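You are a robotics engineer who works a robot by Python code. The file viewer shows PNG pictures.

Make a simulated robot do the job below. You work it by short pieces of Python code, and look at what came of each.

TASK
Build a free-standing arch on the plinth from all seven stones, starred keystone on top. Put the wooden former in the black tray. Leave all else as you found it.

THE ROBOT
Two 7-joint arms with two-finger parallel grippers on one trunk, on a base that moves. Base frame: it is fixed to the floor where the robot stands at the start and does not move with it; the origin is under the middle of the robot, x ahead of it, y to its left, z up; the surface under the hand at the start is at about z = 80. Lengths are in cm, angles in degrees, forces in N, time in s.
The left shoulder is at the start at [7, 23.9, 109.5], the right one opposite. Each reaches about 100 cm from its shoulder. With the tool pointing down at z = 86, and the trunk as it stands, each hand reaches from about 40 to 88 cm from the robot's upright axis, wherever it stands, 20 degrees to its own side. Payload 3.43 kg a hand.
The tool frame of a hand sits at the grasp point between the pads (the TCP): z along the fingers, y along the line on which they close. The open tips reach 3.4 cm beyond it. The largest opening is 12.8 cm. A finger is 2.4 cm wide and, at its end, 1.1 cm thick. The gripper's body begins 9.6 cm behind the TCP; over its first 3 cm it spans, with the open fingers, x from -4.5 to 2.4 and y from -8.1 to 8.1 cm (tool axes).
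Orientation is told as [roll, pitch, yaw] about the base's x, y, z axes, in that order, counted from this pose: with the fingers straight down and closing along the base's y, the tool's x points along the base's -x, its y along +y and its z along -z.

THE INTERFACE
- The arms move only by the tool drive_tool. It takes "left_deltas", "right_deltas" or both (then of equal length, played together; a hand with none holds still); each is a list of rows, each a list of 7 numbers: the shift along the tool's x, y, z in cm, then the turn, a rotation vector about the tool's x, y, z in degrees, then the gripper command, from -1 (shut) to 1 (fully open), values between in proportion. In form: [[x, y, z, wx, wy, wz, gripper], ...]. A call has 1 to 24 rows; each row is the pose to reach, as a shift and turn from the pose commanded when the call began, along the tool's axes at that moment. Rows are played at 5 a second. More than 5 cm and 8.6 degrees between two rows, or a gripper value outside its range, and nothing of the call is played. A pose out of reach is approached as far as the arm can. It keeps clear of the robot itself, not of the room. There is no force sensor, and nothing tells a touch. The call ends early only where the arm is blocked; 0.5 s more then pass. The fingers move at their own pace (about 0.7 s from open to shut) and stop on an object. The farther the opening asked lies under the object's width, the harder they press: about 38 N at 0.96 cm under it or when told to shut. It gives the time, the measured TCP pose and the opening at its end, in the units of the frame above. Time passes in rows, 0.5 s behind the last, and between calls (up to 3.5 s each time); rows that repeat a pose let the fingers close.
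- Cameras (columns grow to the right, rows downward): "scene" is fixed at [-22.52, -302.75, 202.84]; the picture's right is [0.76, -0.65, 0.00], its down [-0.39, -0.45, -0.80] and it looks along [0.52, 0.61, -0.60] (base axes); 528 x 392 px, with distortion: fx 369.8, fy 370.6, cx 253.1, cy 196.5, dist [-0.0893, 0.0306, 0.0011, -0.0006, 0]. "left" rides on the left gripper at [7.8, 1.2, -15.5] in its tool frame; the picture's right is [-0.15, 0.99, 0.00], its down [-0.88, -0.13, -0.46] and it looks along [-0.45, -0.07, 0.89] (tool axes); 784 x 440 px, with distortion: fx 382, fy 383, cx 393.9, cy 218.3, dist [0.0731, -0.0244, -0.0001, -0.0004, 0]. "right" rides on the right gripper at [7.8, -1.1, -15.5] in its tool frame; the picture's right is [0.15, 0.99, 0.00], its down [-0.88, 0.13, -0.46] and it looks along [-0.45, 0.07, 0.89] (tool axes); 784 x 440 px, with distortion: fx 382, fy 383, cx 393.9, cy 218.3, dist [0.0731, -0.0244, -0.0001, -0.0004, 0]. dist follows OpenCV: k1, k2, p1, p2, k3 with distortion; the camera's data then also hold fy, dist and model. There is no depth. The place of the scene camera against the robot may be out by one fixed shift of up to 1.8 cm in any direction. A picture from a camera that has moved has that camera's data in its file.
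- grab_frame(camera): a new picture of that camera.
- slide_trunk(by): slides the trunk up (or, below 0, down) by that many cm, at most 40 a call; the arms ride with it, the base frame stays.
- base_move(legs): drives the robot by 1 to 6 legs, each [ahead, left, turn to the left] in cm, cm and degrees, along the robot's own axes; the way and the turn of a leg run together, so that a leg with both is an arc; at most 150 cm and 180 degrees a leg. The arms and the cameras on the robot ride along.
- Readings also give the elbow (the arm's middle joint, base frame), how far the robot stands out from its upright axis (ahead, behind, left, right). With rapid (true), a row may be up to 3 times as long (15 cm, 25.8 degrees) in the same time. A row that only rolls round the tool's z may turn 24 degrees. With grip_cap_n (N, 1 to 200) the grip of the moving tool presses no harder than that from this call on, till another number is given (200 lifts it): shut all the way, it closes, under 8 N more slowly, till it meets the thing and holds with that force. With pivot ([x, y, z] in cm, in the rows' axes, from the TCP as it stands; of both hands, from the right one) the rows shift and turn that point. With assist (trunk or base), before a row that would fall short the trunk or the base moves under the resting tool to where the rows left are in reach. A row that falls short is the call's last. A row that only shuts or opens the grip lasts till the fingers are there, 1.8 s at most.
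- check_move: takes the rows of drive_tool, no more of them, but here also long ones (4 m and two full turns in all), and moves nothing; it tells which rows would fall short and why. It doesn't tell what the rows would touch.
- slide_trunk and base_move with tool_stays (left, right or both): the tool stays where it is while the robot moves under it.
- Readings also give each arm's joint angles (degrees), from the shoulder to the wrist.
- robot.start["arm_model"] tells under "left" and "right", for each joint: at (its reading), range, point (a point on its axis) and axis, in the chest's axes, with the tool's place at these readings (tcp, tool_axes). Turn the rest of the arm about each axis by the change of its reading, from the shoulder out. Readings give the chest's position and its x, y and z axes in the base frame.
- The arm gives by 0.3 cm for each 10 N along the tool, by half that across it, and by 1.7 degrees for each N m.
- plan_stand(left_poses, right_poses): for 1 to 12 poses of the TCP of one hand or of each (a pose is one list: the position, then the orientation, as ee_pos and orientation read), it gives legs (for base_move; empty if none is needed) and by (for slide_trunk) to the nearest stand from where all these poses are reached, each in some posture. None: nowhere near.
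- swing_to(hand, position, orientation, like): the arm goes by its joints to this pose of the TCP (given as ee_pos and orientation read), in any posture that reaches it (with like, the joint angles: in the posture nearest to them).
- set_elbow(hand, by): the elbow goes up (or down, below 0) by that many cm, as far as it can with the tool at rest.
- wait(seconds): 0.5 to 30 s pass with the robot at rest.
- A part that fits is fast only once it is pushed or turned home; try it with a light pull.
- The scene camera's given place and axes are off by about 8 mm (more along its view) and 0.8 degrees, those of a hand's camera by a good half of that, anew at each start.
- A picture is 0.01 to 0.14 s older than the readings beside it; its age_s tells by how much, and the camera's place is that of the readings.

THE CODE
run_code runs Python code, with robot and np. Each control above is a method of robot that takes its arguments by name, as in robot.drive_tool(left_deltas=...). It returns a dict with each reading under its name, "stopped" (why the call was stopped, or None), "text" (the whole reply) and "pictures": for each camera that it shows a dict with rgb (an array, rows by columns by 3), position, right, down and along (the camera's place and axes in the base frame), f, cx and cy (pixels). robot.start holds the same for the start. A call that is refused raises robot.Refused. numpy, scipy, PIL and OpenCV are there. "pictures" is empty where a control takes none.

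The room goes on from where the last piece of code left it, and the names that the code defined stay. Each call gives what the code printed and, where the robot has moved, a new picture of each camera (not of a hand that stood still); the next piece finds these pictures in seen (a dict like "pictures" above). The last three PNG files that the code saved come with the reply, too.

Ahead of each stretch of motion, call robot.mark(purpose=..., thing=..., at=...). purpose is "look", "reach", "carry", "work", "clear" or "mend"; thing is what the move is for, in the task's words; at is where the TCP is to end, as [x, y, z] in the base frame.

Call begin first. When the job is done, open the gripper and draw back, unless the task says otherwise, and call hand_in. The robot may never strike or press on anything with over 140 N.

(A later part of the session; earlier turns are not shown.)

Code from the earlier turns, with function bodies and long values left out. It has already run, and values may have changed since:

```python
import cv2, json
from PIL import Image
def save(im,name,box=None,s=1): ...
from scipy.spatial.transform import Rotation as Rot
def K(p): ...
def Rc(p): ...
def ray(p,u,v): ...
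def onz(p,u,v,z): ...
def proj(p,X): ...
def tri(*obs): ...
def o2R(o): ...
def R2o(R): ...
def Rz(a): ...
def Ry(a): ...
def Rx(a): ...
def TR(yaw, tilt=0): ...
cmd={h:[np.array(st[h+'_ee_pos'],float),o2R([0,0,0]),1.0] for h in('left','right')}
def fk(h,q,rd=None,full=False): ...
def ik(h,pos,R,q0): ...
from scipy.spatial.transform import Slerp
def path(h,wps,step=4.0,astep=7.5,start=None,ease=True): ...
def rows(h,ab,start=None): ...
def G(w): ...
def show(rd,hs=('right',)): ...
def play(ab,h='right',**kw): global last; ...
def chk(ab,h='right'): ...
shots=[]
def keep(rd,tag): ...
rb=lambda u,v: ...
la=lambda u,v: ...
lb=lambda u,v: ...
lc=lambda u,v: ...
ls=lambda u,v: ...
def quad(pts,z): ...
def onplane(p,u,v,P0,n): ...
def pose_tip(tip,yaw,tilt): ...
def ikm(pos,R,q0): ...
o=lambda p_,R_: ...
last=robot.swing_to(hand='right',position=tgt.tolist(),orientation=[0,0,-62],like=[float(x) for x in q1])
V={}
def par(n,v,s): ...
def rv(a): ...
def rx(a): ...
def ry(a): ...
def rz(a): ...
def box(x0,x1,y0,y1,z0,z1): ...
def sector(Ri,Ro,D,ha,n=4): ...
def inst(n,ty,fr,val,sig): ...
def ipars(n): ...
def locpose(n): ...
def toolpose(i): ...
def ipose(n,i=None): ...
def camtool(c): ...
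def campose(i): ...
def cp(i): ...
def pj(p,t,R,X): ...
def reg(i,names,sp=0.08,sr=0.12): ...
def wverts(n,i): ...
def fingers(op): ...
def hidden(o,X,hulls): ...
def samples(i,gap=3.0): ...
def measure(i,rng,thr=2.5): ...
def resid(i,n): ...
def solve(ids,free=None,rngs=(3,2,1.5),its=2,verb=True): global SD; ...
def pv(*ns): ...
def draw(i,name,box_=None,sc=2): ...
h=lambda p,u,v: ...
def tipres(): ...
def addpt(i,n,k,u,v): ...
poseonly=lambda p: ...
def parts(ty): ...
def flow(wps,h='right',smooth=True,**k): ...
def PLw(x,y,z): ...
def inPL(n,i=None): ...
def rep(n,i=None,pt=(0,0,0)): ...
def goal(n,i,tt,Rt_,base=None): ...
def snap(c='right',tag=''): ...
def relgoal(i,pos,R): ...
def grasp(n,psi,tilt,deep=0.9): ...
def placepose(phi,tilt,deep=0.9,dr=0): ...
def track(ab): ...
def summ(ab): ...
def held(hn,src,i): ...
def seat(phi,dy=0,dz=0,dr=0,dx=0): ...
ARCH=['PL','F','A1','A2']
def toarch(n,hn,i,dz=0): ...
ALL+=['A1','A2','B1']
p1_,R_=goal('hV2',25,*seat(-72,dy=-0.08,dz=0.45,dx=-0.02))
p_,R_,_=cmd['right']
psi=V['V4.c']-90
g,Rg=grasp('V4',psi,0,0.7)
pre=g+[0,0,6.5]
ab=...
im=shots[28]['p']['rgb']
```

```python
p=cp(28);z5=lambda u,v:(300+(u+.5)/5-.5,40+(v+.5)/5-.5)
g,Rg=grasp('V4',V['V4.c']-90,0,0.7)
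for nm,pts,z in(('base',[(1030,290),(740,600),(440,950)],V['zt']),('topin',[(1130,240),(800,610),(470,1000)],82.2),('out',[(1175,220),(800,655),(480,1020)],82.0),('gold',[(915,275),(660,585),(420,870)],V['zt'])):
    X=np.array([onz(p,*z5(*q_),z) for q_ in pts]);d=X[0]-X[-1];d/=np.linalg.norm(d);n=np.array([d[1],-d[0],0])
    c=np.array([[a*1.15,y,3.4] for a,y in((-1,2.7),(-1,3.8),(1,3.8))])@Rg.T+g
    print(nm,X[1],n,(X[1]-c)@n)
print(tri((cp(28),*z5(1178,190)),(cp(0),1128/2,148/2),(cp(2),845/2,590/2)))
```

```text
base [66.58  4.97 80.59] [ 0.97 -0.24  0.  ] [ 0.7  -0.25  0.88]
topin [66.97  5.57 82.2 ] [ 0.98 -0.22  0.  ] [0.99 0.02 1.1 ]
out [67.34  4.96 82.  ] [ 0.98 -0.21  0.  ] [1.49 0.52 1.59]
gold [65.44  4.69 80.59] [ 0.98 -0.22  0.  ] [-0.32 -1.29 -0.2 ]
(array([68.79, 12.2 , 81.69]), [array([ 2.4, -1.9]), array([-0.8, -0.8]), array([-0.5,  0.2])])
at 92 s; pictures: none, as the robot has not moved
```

```python
g,Rg=relgoal(28,*grasp('V4',V['V4.c']-90,0,0.55));g=g+Rg[:,0]*0.15
ab=[(a,b,G(5.0)) for a,b,_ in flow([(g+[0,0,3],Rg,0,1.8),(g,Rg,0,0.9)])]
play(ab+[(g,Rg,-1)])
snap('right','V4 gripped')
inst('hV4','vous','tool',[0,-0.15,-2.85,0,0,0],[.05,.2,.2,1,1,.5]);ALL.remove('V4');reg(29,ALL+['hV4'])
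solve([29],free=lambda p:p.split('.')[0] in('hV4','s29'),rngs=(5,3,2,1.5));pv('hV4','s29');held('hV4','V4',29)
draw(29,'a.png',(200,40,640,340),3)
```

```text
right pos [62.6   4.52 85.41] ori [-0.3, 0.0, -74.4] open 4.22 | err [ 0.09  0.09 -0.04] [-0.08  0.29  0.04] q [88.8, 1.5, -103.6, 59.7, -84.2, 77.6, -47.8] elb [41.78, -21.91, 116.46]
t 95.0 stopped None chest [-7.56, 0.2, 117.87] [-8.21, 0.39, -0.2]
shot 29 V4 gripped
median res 0.122 12 params

hV4 [ 0.   -0.08 -2.94  0.08 -0.55 -0.11] sd [0.01 0.02 0.04 0.38 0.53 0.16] 
s29 [ 0.08 -0.09  0.08 -0.03 -0.01  0.02] sd [0.02 0.05 0.06 0.12 0.12 0.12] 
from tray [ 0.04 -0.16 -2.9 ] [ 0.1  -0.17 -0.13]
at 95 s; pictures: scene, right, a.png
```

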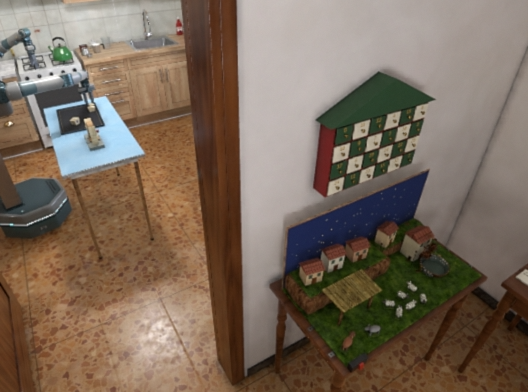

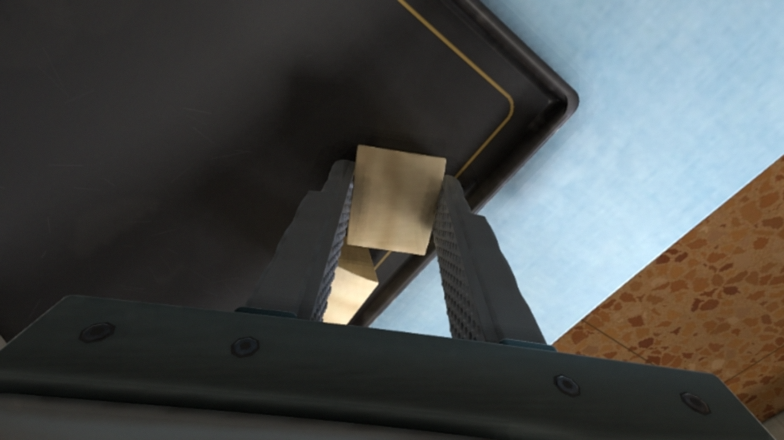

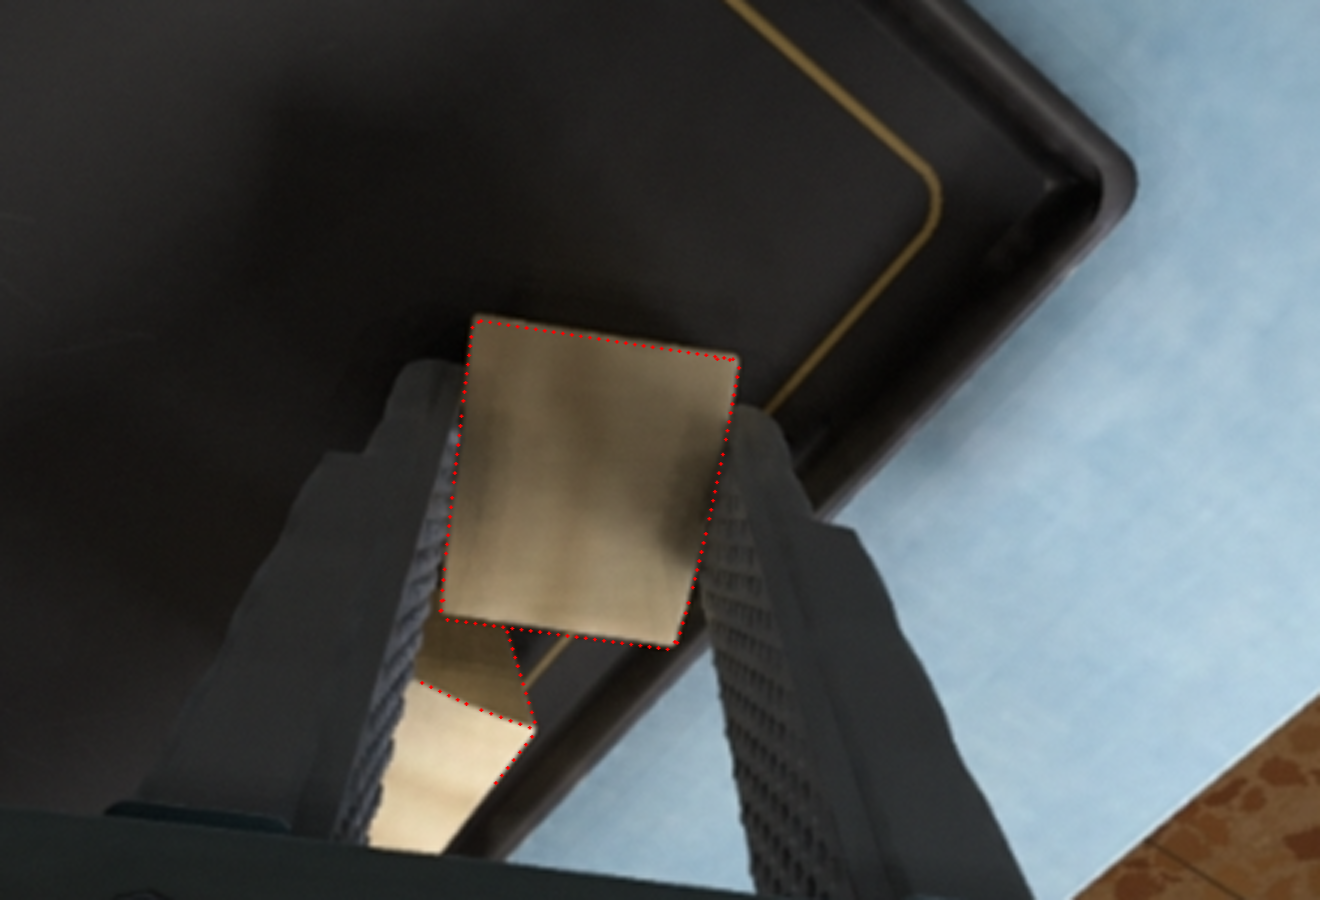

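```python
g,Rg,_=cmd['right'];psiA=V['PL.c']-90
pp,Rp=goal('hV4',29,*seat(-36,dy=-0.2,dz=2.2));print(pp,R2o(Rp))
ab=flow([(g+[0,0,4],Rg,-1,1.5),(g+[-1,-2,10],TR(-76,-2),-1,3),(PLw(1.5,13,23),TR(psiA+3,-26),-1,4.3),(PLw(0,-4,23),TR(psiA,-35),-1,3.8),(pp+[0,0,2],Rp,-1,2.5),(pp,Rp,-1,1.5)]);summ(ab);chk(ab)
robot.mark(purpose='carry',thing='third wedge stone onto the far side of the former',at=goal('hV4',29,*seat(-36))[0].tolist())
play(ab)
snap('right','V4 over seat');reg(30,ARCH+['hV4'])
solve([30],free=lambda p:p.startswith('s30.'),rngs=(5,3));solve(range(31),rngs=(2,1.5));pv('PL','F','A1','A2','B1','B2','hV4','s30');pv('H','S','Ri','Ro','Rf','zf');rep('hV4',30);print(np.array(seat(-36)[0]))
draw(30,'a.png',(220,0,580,340),4)
```

```text
[ 40.68 -62.49 100.77] [   0.08   36.   -100.29]
n 29 end q [ 96.  85. -94.  73. -54.  93. -90.] maxerr 0.0 elbow end [  6. -66. 119.] lowest [ 42. -21. 116.]
every row is in reach
right pos [ 40.66 -62.31 100.67] ori [0.0, 36.2, -100.4] open 4.22 | err [-0.02  0.18 -0.1 ] [ 0.21  0.02 -0.06] q [89.8, 85.7, -86.7, 74.9, -54.7, 92.5, -88.7] elb [5.5, -66.5, 118.34]
t 102.7 stopped None chest [-7.59, -0.05, 117.98] [-8.21, 0.39, -0.2]
shot 30 V4 over seat
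median res 0.504 6 params
median res 0.183 315 params

PL [ 41.79 -56.65  82.33   0.     0.   -10.12] sd [0.03 0.03 0.03 0.   0.   0.04] 
F [-0.02  0.    0.    0.    0.   -0.12] sd [0.01 0.01 0.   0.   0.   0.05] 
A1 [-0.06  7.09  7.96  0.    0.    0.59] sd [0.01 0.02 0.02 0.   0.   0.14] 
A2 [ 0.02 -7.15  7.96  0.    0.   -0.08] sd [0.01 0.01 0.02 0.   0.   0.18] 
B1 [ -0.08   6.78  10.18 -71.99  -0.01  -0.02] sd [0.01 0.02 0.01 0.05 0.05 0.21] 
B2 [ 0.05 -6.73 10.16 72.02  0.   -0.08] sd [0.01 0.02 0.02 0.05 0.05 0.16] 
hV4 [-0.   -0.12 -2.99 -0.   -0.08 -0.13] sd [0.01 0.02 0.03 0.23 0.25 0.11] 
s30 [ 0.05  0.01 -0.01  0.11 -0.12  0.06] sd [0.02 0.03 0.04 0.08 0.06 0.05] 
H=7.95(0.01) S=7.14(0.01) Ri=5.51(0.02) Ro=8.75(0.02) Rf=5.45(0.02) zf=8.00(0.04) 
hV4 in plinth [-0.   -4.29 15.8 ] rpy [36.3  -0.06 -0.4 ]
[ 0.   -4.2  13.73]
at 103 s; pictures: scene, right, a.png
```

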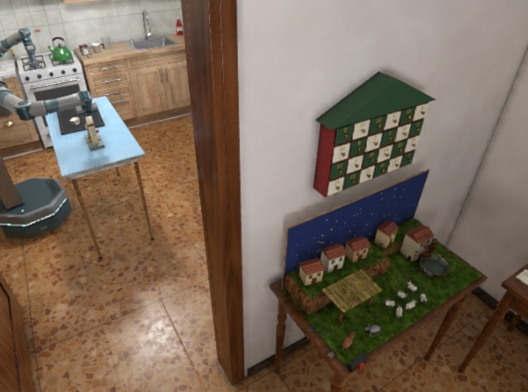

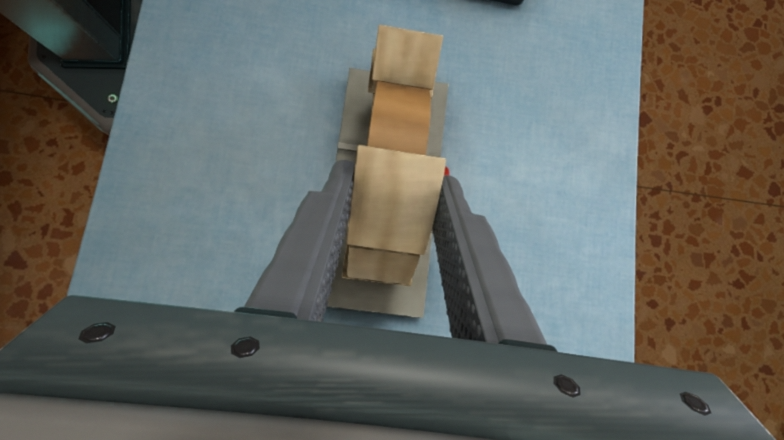

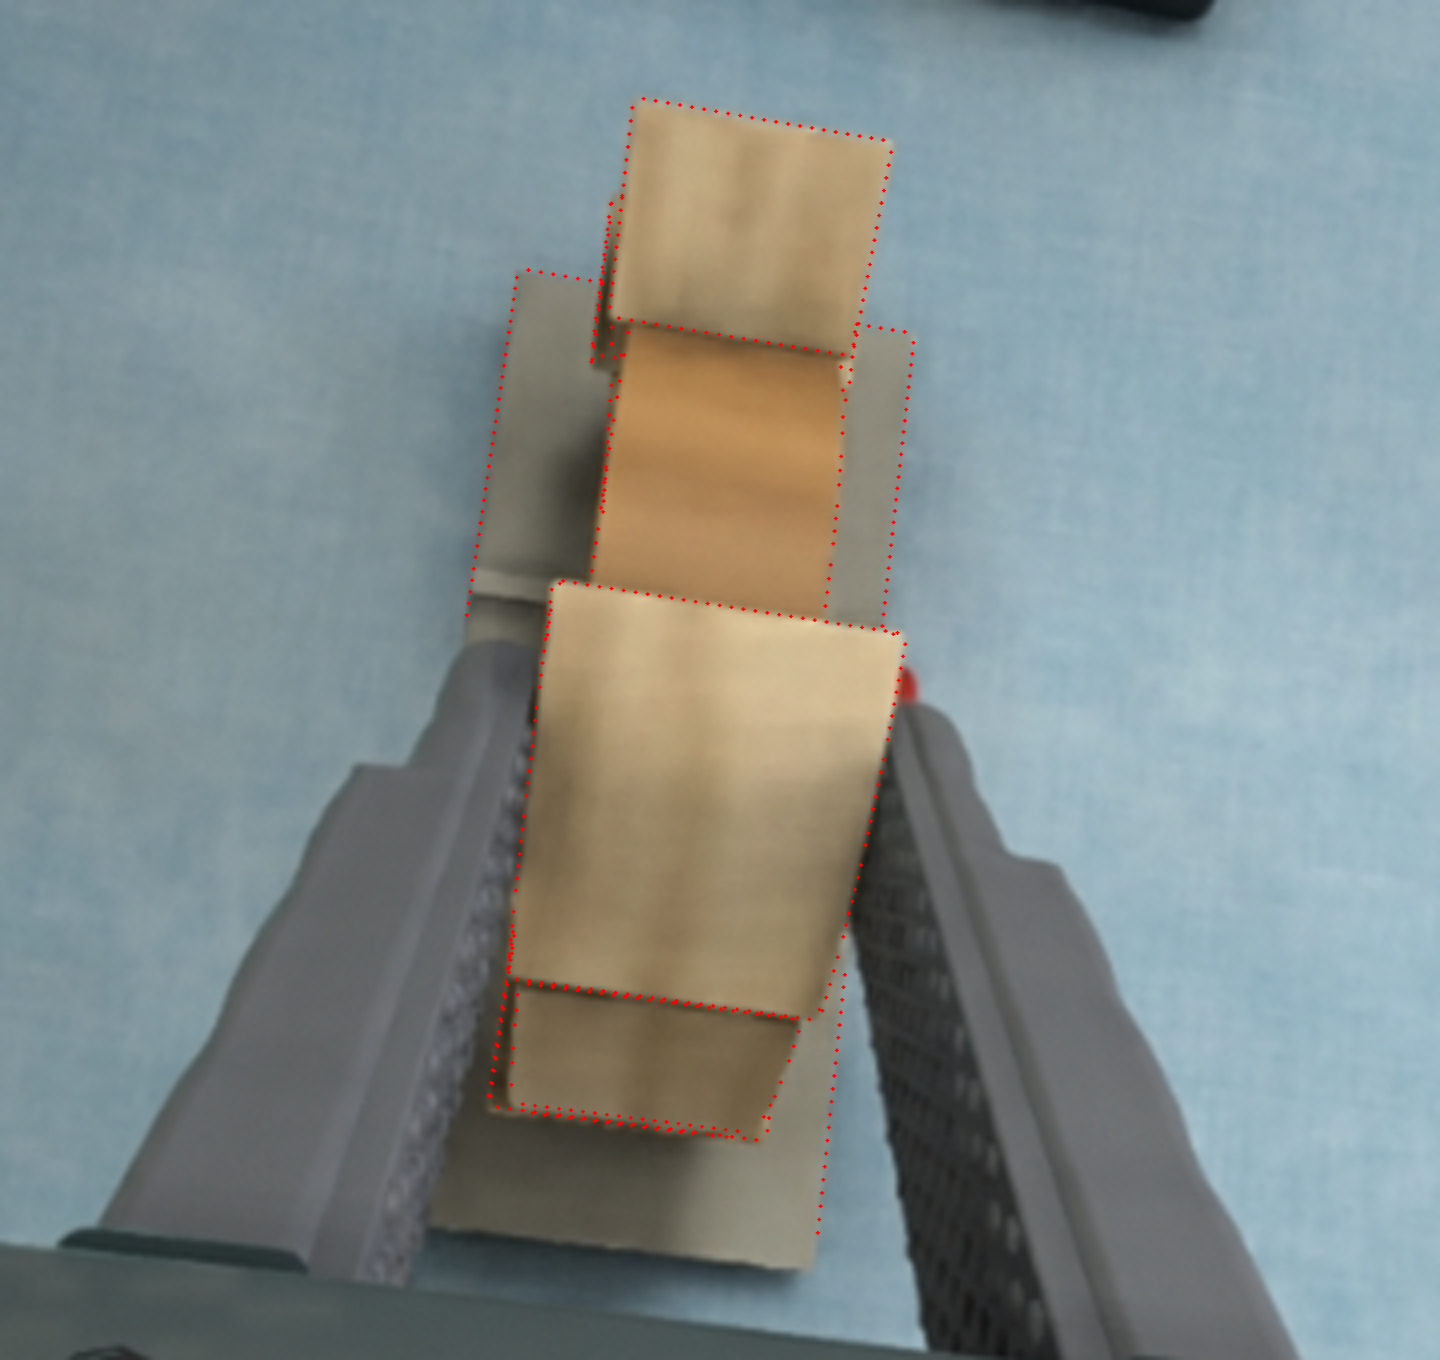

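```python
p1_,R_=goal('hV4',30,*seat(-36,dy=0.0,dz=0.55,dx=0.0));p_,R_=goal('hV4',30,*seat(-36,dy=0.04,dz=0.1,dx=0.0))
play(flow([(p1_,R_,-1,0.6),(p_,R_,-1,0.25)]))
snap('right','V4 on seat');reg(31,ARCH+['hV4'])
solve([31],free=lambda p:p.startswith('s31.'),rngs=(5,3,2,1.5));pv('s31');rep('hV4',31);print(np.array(seat(-36)[0]))
draw(31,'a.png',(220,0,580,340),4)
```

```text
right pos [ 40.62 -62.34  98.58] ori [-0.1, 36.2, -100.1] open 4.22 | err [-0.1   0.01 -0.22] [ 0.5  -0.01 -0.1 ] q [87.6, 85.5, -87.6, 74.5, -54.1, 90.6, -90.8] elb [5.61, -66.38, 117.64]
t 104.3 stopped None chest [-7.6, -0.04, 117.98] [-8.21, 0.39, -0.2]
shot 31 V4 on seat
median res 0.3 6 params

s31 [ 0.03  0.02  0.05  0.02 -0.03  0.05] sd [0.01 0.02 0.02 0.08 0.04 0.04] 
hV4 in plinth [-0.04 -4.29 13.83] rpy [36.14  0.03  0.06]
[ 0.   -4.2  13.73]
at 104 s; pictures: scene, right, a.png
```

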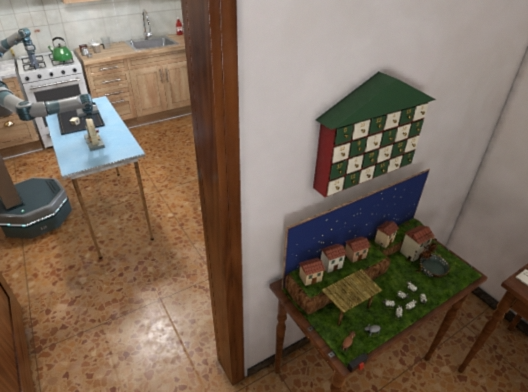

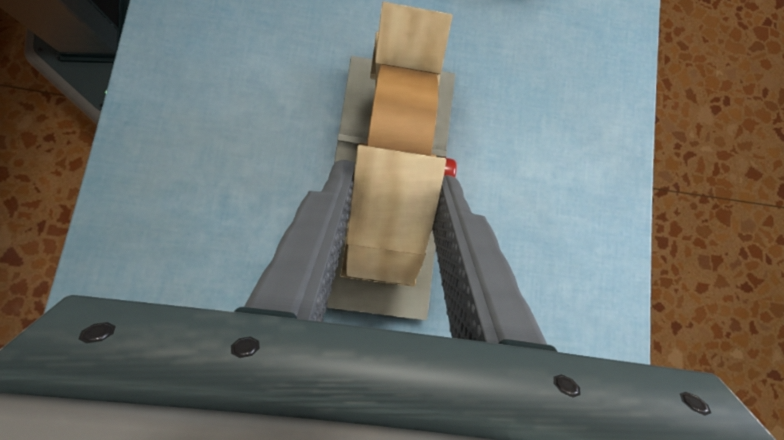

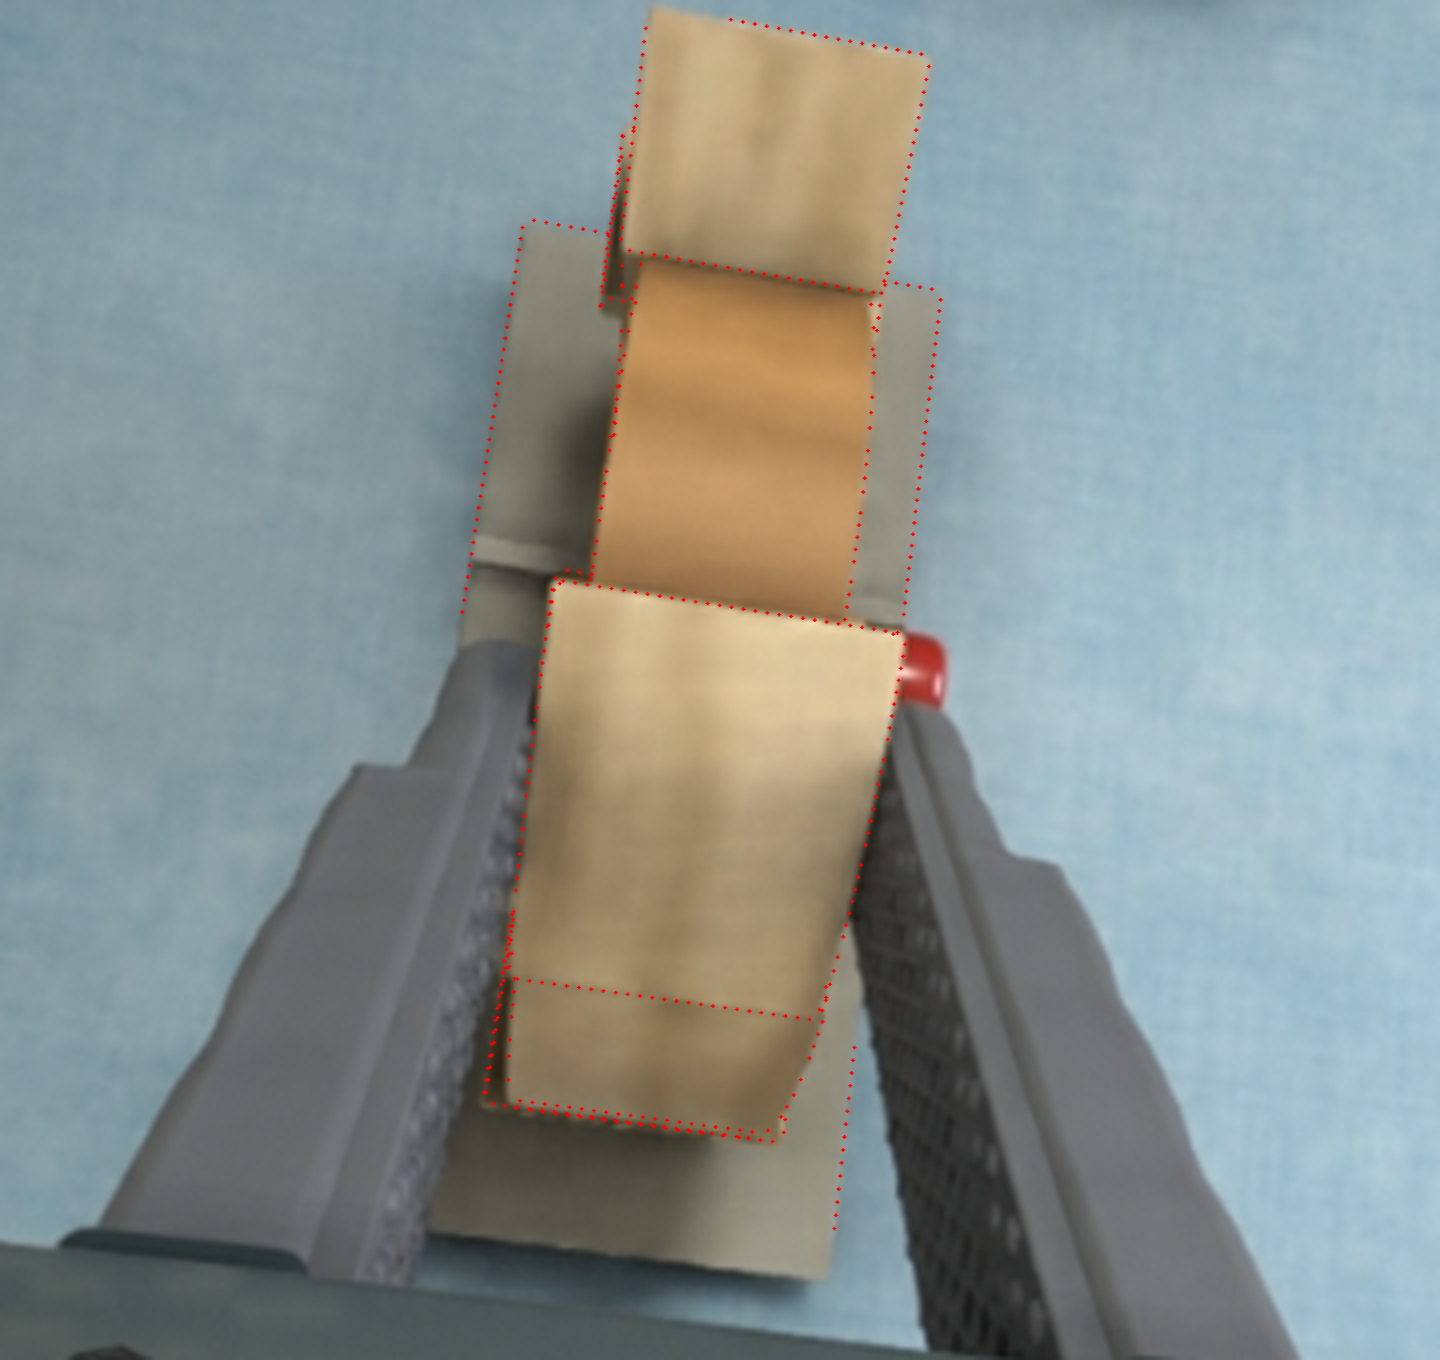

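```python
p_,R_,_=cmd['right'];p_=p_+locpose('PL')[1]@np.array([0.05,0.14,-0.06])
play([(p_,R_,-1)]*2)
snap('right','V4 flush');reg(32,ARCH+['hV4'])
solve([32],free=lambda p:p.startswith('s32.'),rngs=(3,2,1.5));pv('s32');rep('hV4',32)
draw(32,'a.png',(300,0,500,330),4)
```

```text
right pos [ 40.72 -62.23  98.59] ori [0.0, 35.6, -100.0] open 4.22 | err [-0.08 -0.01 -0.15] [-0.1   0.01 -0.06] q [87.7, 85.5, -87.5, 75.1, -54.7, 90.4, -90.3] elb [5.68, -66.52, 118.15]
t 104.9 stopped None chest [-7.6, -0.04, 117.98] [-8.21, 0.39, -0.2]
shot 32 V4 flush
median res 0.31 6 params

s32 [-0.01 -0.06 -0.01  0.22 -0.09  0.04] sd [0.01 0.01 0.02 0.07 0.04 0.04] 
hV4 in plinth [ 0.01 -4.15 13.73] rpy [35.74  0.01  0.07]
at 105 s; pictures: scene, a.png
```

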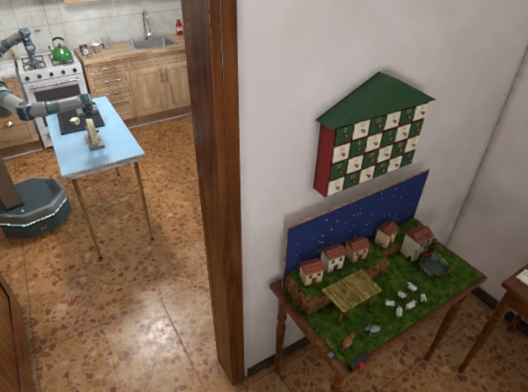

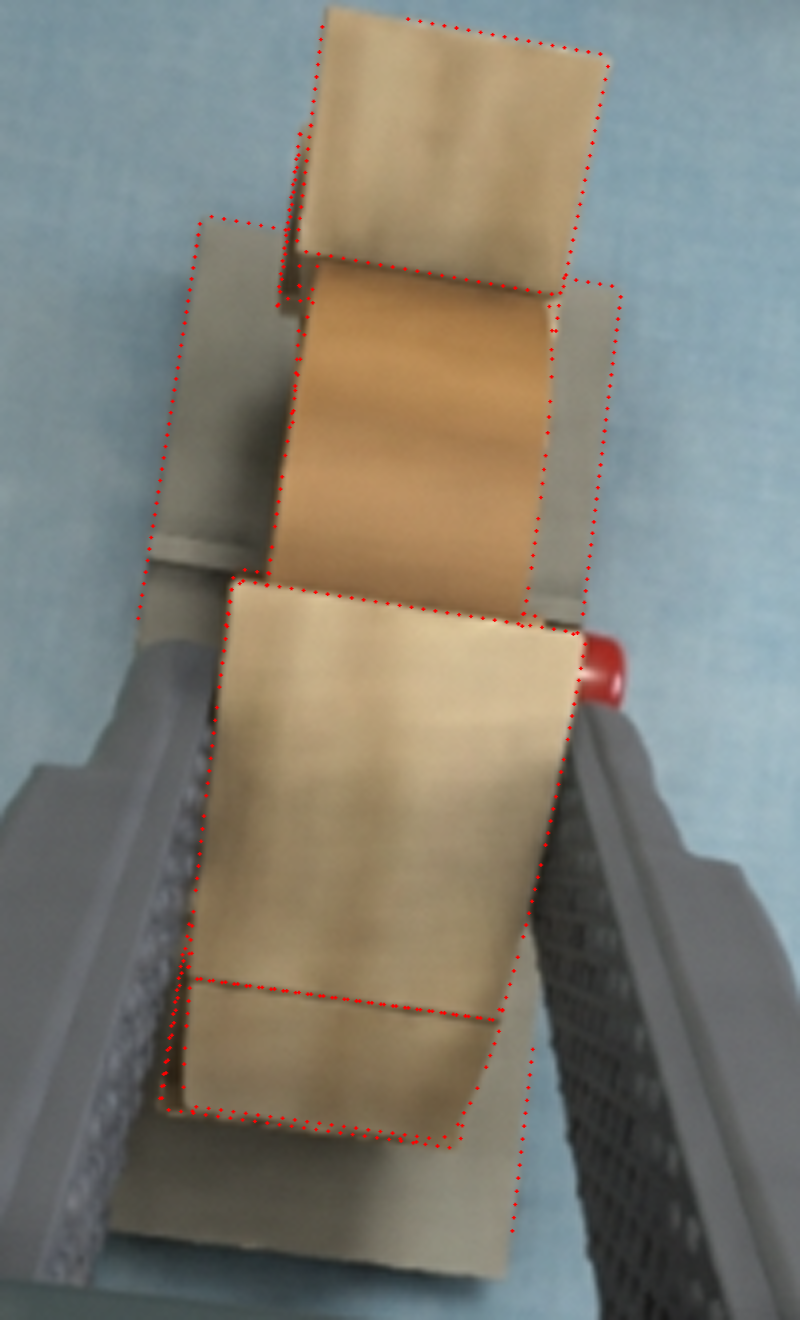

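```python
p_,R_,_=cmd['right']
robot.mark(purpose='clear',thing='third wedge stone',at=(p_-R_[:,2]*5).tolist())
play([(p_,R_,G(6.6))])
toarch('C2','hV4',32,-0.02);ARCH.append('C2');ALL.append('C2')
snap('right','V4 released');reg(33,ARCH)
solve([33],free=lambda p:p.split('.')[0] in('s33','C2'),rngs=(3,2,1.5));pv('s33','C2')
draw(33,'a.png',(300,0,500,330),4)
```

```text
right pos [ 40.73 -62.21  98.7 ] ori [-0.1, 35.6, -100.1] open 6.59 | err [-0.07  0.01 -0.04] [-0.09  0.09 -0.1 ] q [87.7, 85.5, -87.5, 75.2, -54.6, 90.4, -90.2] elb [5.68, -66.52, 118.15]
t 105.5 stopped None chest [-7.61, -0.02, 117.98] [-8.21, 0.39, -0.2]
shot 33 V4 released
median res 0.309 12 params

s33 [-0.01 -0.05  0.04  0.09 -0.    0.01] sd [0.01 0.01 0.02 0.07 0.04 0.03] 
C2 [ 0.02 -4.14 13.69 36.59  0.06 -0.18] sd [0.01 0.01 0.03 0.18 0.27 0.2 ]
at 106 s; pictures: scene, right, a.png
```

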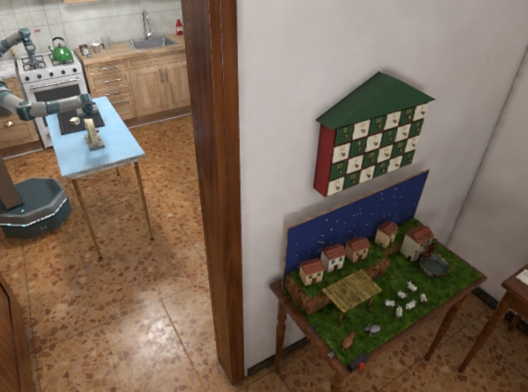

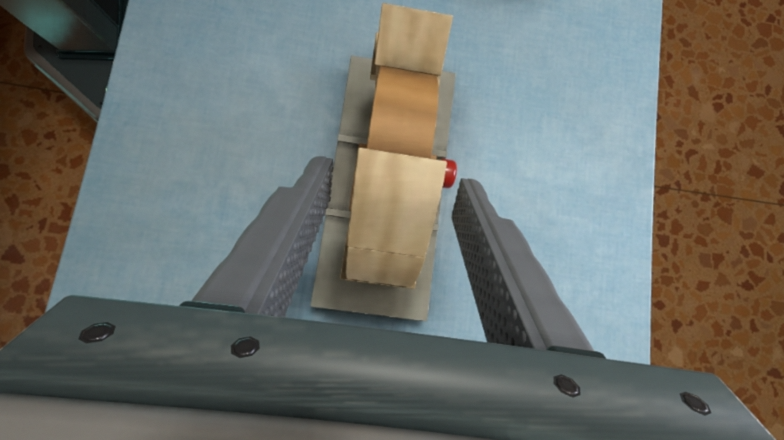

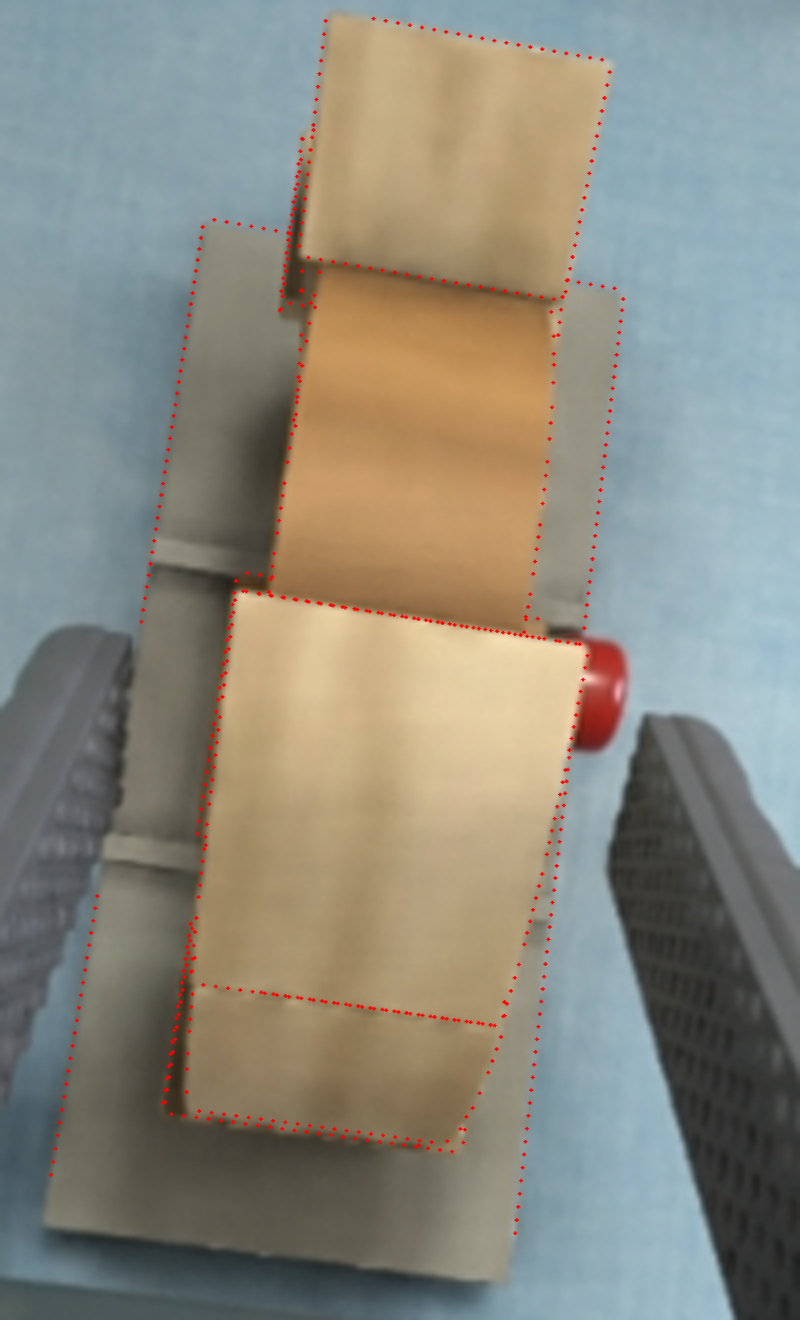

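```python
p_,R_,_=cmd['right']
psi=V['V3.c']-90;g,Rg=grasp('V3',psi,-10,0.8);pre=g+[0,0,6.5]
ab=flow([(p_-R_[:,2]*2.5+[0,0,2.5],R_,G(6.6),2),(PLw(0,-6,24),TR(-100,-32),G(6.6),3),(PLw(2.5,10,24),TR(-80,-22),G(6.6),4.5),(pre+[-1.5,-5,3],TR(psi-6,-10),G(6.6),4.5),(pre,Rg,G(6.6),2.5)]);summ(ab);chk(ab+[(g,Rg,0)])
robot.mark(purpose='reach',thing='fourth wedge stone',at=g.tolist())
play(ab)
snap('right','above V3');reg(34,ALL)
solve([34],free=lambda p:p.startswith('s34.'),rngs=(5,3,2));pv('s34')
draw(34,'a.png')
```

```text
n 24 end q [  88.    9.  -91.   60.  -83.   93. -120.] maxerr 0.0 elbow end [ 42. -27. 116.] lowest [ 42. -27. 116.]
every row is in reach
right pos [61.06 -2.03 91.65] ori [0.2, 10.0, -9.1] open 6.59 | err [-0.23  0.1   0.07] [ 0.19 -0.03 -0.23] q [87.1, 9.4, -89.5, 62.1, -83.8, 93.0, -118.1] elb [42.03, -27.83, 116.24]
t 111.5 stopped None chest [-7.48, 0.28, 118.3] [-8.21, 0.39, -0.2]
shot 34 above V3
median res 0.135 6 params

s34 [-0.1  -0.1  -0.06 -0.03  0.02 -0.02] sd [0.02 0.02 0.04 0.12 0.12 0.1 ]
at 112 s; pictures: scene, right, a.png
```

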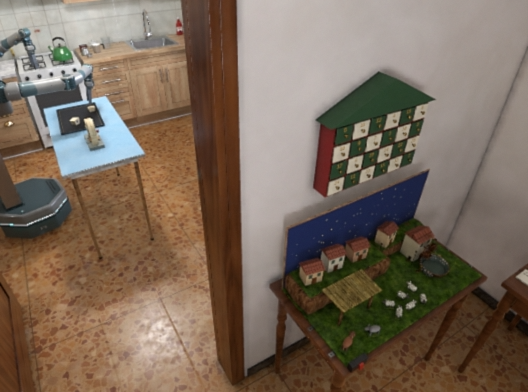

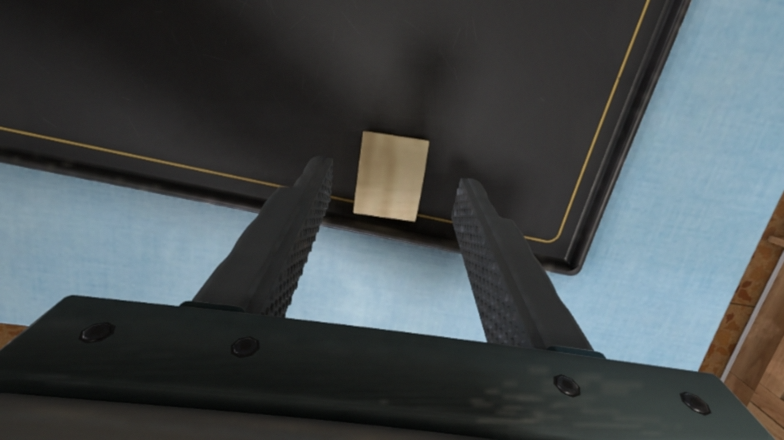

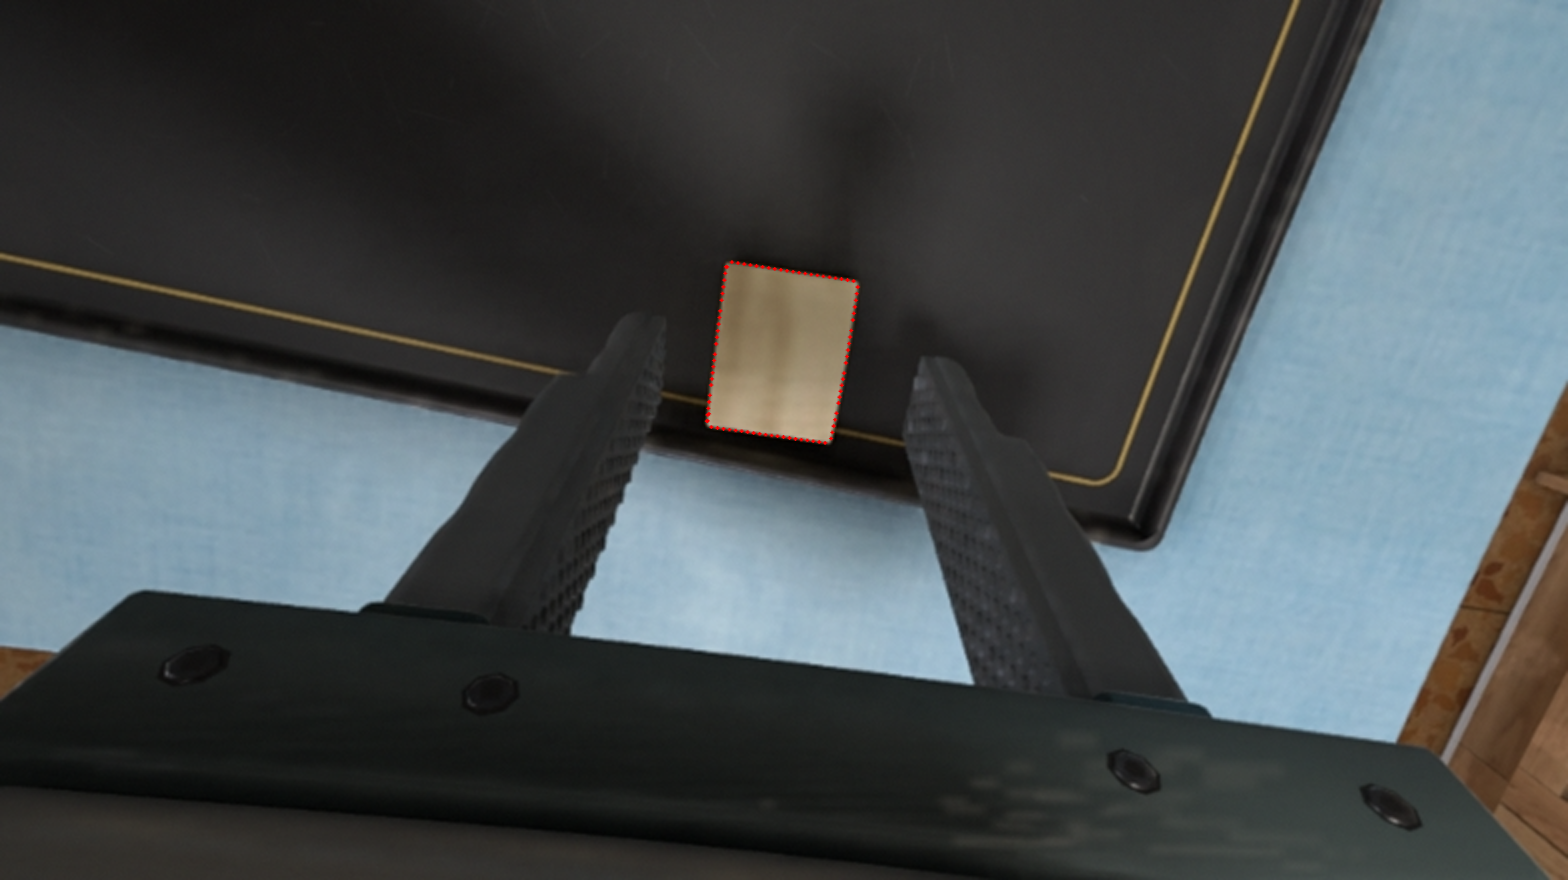

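```python
g,Rg=relgoal(34,*grasp('V3',V['V3.c']-90,-10,0.8))
robot.mark(purpose='reach',thing='fourth wedge stone',at=g.tolist())
play(flow([(g+[0,0,2],Rg,G(6.4),2),(g,Rg,G(6.0),1.1)])+[(g,Rg,-1)])
snap('right','V3 gripped')
inst('hV3','vous','tool',[0,0,-2.6,-10,0,0],[.05,.2,.2,1,1,.5]);ALL.remove('V3');reg(35,ALL+['hV3'])
solve([35],free=lambda p:p.split('.')[0] in('hV3','s35'),rngs=(5,3,2,1.5));pv('hV3','s35');held('hV3','V3',35)
assert 4.0<last['right_opening']<4.4
pp,Rp=goal('hV3',35,*seat(36,dy=0.3,dz=2.2));print(pp,R2o(Rp));S_=Slerp([0,1],Rot.from_matrix([Rg,Rp]))
ab=flow([(g+[0,0,3],Rg,-1,1.5),(g+[-1,-2,10],S_(0.08).as_matrix(),-1,3),(pp+[1.5,7,3],S_(0.95).as_matrix(),-1,4),(pp+[0.2,1,1.5],Rp,-1,3),(pp,Rp,-1,1.5)]);summ(ab);chk(ab)
```

```text
right pos [61.4  -2.27 85.04] ori [0.0, 10.3, -9.0] open 4.17 | err [ 0.03 -0.05 -0.04] [ 0.05  0.3  -0.09] q [82.2, 8.3, -91.4, 58.7, -86.5, 88.9, -120.8] elb [41.44, -26.74, 112.52]
t 114.3 stopped None chest [-7.49, 0.3, 118.3] [-8.21, 0.39, -0.2]
shot 35 V3 gripped
median res 0.15 12 params

hV3 [ -0.02   0.12  -2.56 -10.15  -0.29   0.13] sd [0.01 0.02 0.03 0.52 0.61 0.2 ] 
s35 [ 0.  0. -0. -0.  0.  0.] sd [0.08 0.08 0.08 0.12 0.12 0.12] 
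from tray [ 0.07  0.19 -2.54] [-10.19   0.12   0.08]
[ 42.77 -51.17 100.66] [  -0.16  -26.   -100.04]
n 24 end q [ 102.   68. -100.  112. -101.  110.  -39.] maxerr 0.0 elbow end [ 18. -62. 122.] lowest [ 42. -27. 113.]
every row is in reach
at 114 s; pictures: scene, right
```

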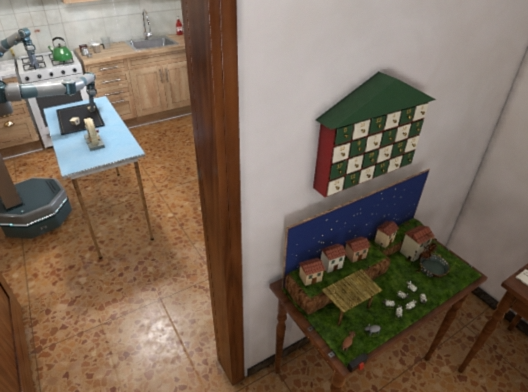

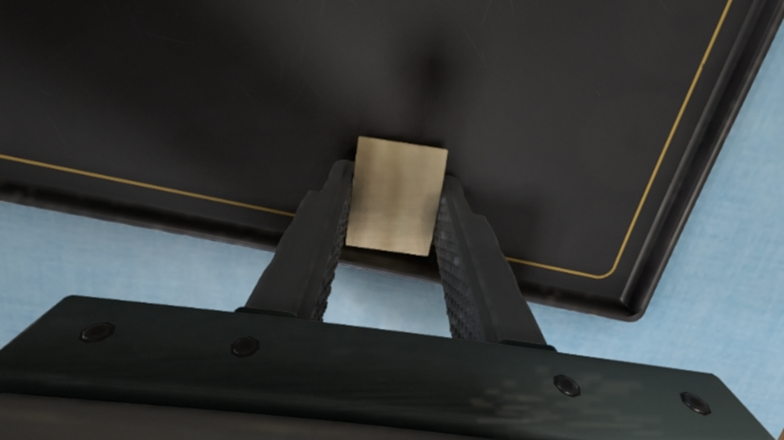

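```python
robot.mark(purpose='carry',thing='fourth wedge stone onto the near side of the former',at=goal('hV3',35,*seat(36))[0].tolist())
play(ab)
snap('right','V3 over seat');reg(36,ARCH+['hV3'])
solve([36],free=lambda p:p.startswith('s36.'),rngs=(5,3));solve(range(37),rngs=(2,1.5));pv('PL','F','A1','A2','B1','B2','C2','hV3','s36');pv('H','S','Ri','Ro','Rf','zf');rep('hV3',36);print(np.array(seat(36)[0]))
draw(36,'a.png',(220,0,580,340),4)
```

```text
right pos [ 42.67 -51.12 100.68] ori [-0.4, -26.1, -100.0] open 4.17 | err [-0.1   0.05  0.02] [-0.06  0.23 -0.07] q [115.7, 65.8, -116.5, 112.3, -97.0, 104.6, -37.4] elb [18.03, -61.92, 125.44]
t 119.6 stopped None chest [-7.64, -0.01, 117.84] [-8.21, 0.39, -0.2]
shot 36 V3 over seat
median res 0.433 6 params
median res 0.196 363 params

PL [ 41.79 -56.63  82.35   0.     0.   -10.13] sd [0.02 0.02 0.03 0.   0.   0.04] 
F [-0.02  0.    0.    0.    0.   -0.14] sd [0.01 0.01 0.   0.   0.   0.05] 
A1 [-0.06  7.12  7.98  0.    0.    0.63] sd [0.01 0.02 0.01 0.   0.   0.12] 
A2 [ 0.03 -7.14  7.95  0.    0.   -0.22] sd [0.01 0.01 0.02 0.   0.   0.15] 
B1 [ -0.07   6.78  10.19 -71.98  -0.01   0.1 ] sd [0.01 0.02 0.01 0.05 0.05 0.12] 
B2 [ 0.05 -6.72 10.17 71.97  0.   -0.16] sd [0.01 0.02 0.02 0.05 0.05 0.14] 
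C2 [ 0.02 -4.14 13.68 36.57  0.02 -0.24] sd [0.02 0.02 0.02 0.19 0.24 0.19] 
hV3 [ -0.01   0.13  -2.58 -10.01  -0.02   0.12] sd [0.01 0.02 0.03 0.31 0.27 0.13] 
s36 [-0.01 -0.04 -0.02 -0.11 -0.05  0.03] sd [0.02 0.03 0.03 0.09 0.05 0.06] 
H=7.95(0.01) S=7.14(0.01) Ri=5.52(0.02) Ro=8.76(0.02) Rf=5.44(0.02) zf=8.00(0.04) 
hV3 in plinth [ 0.05  4.43 15.85] rpy [-36.23   0.26   0.33]
[ 0.    4.2  13.73]
at 120 s; pictures: scene, right, a.png
```

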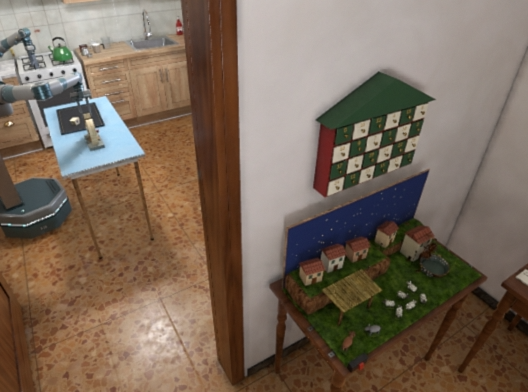

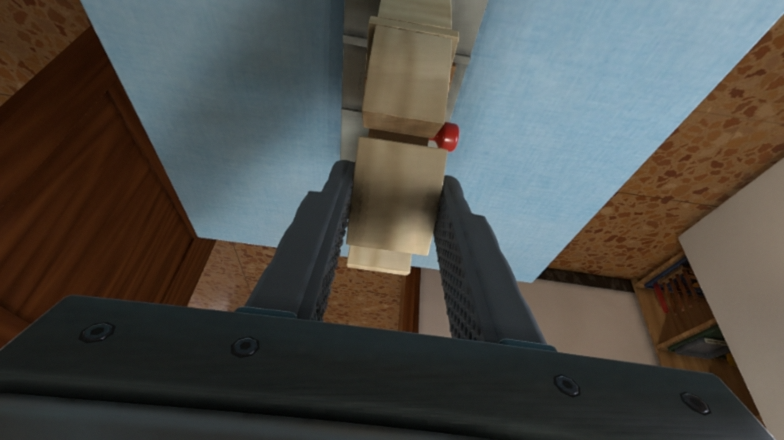

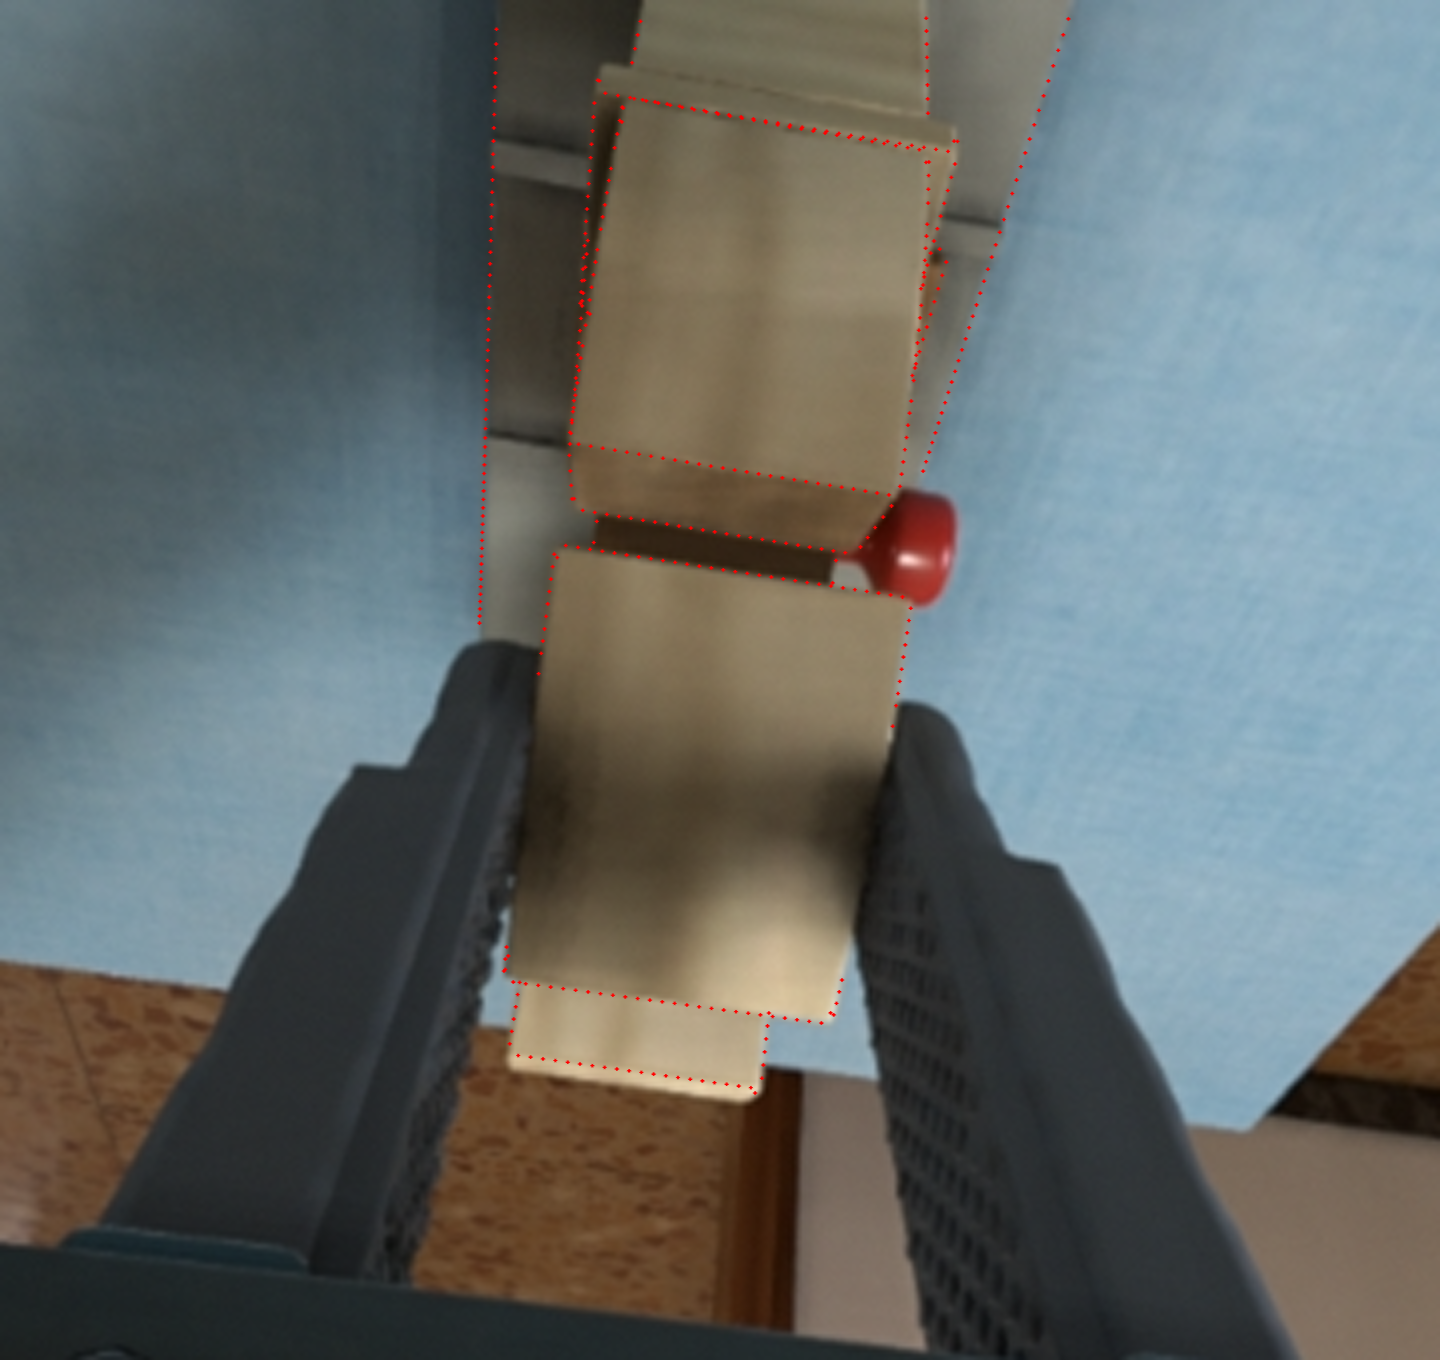

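```python
p1_,R_=goal('hV3',36,*seat(36,dy=-0.03,dz=0.55,dx=-0.02));p_,R_=goal('hV3',36,*seat(36,dy=-0.07,dz=0.07,dx=-0.02))
play(flow([(p1_,R_,-1,0.6),(p_,R_,-1,0.25)]))
snap('right','V3 on seat');reg(37,ARCH+['hV3'])
solve([37],free=lambda p:p.startswith('s37.'),rngs=(5,3,2,1.5));pv('s37');rep('hV3',37);print(np.array(seat(36)[0]))
draw(37,'a.png',(220,0,580,340),4)
```

```text
right pos [ 42.56 -51.57  98.65] ori [-0.1, -25.6, -100.5] open 4.17 | err [-0.08 -0.11  0.03] [ 0.2   0.17 -0.11] q [113.8, 66.5, -117.5, 112.7, -98.6, 102.1, -36.4] elb [17.66, -62.17, 124.6]
t 122.0 stopped None chest [-7.71, -0.04, 118.18] [-8.21, 0.39, -0.2]
shot 37 V3 on seat
median res 0.317 6 params

s37 [-0.09  0.02 -0.16 -0.11 -0.07  0.11] sd [0.01 0.01 0.02 0.07 0.04 0.04] 
hV3 in plinth [-0.09  4.06 13.79] rpy [-35.79   0.1   -0.14]
[ 0.    4.2  13.73]
at 122 s; pictures: scene, right, a.png
```

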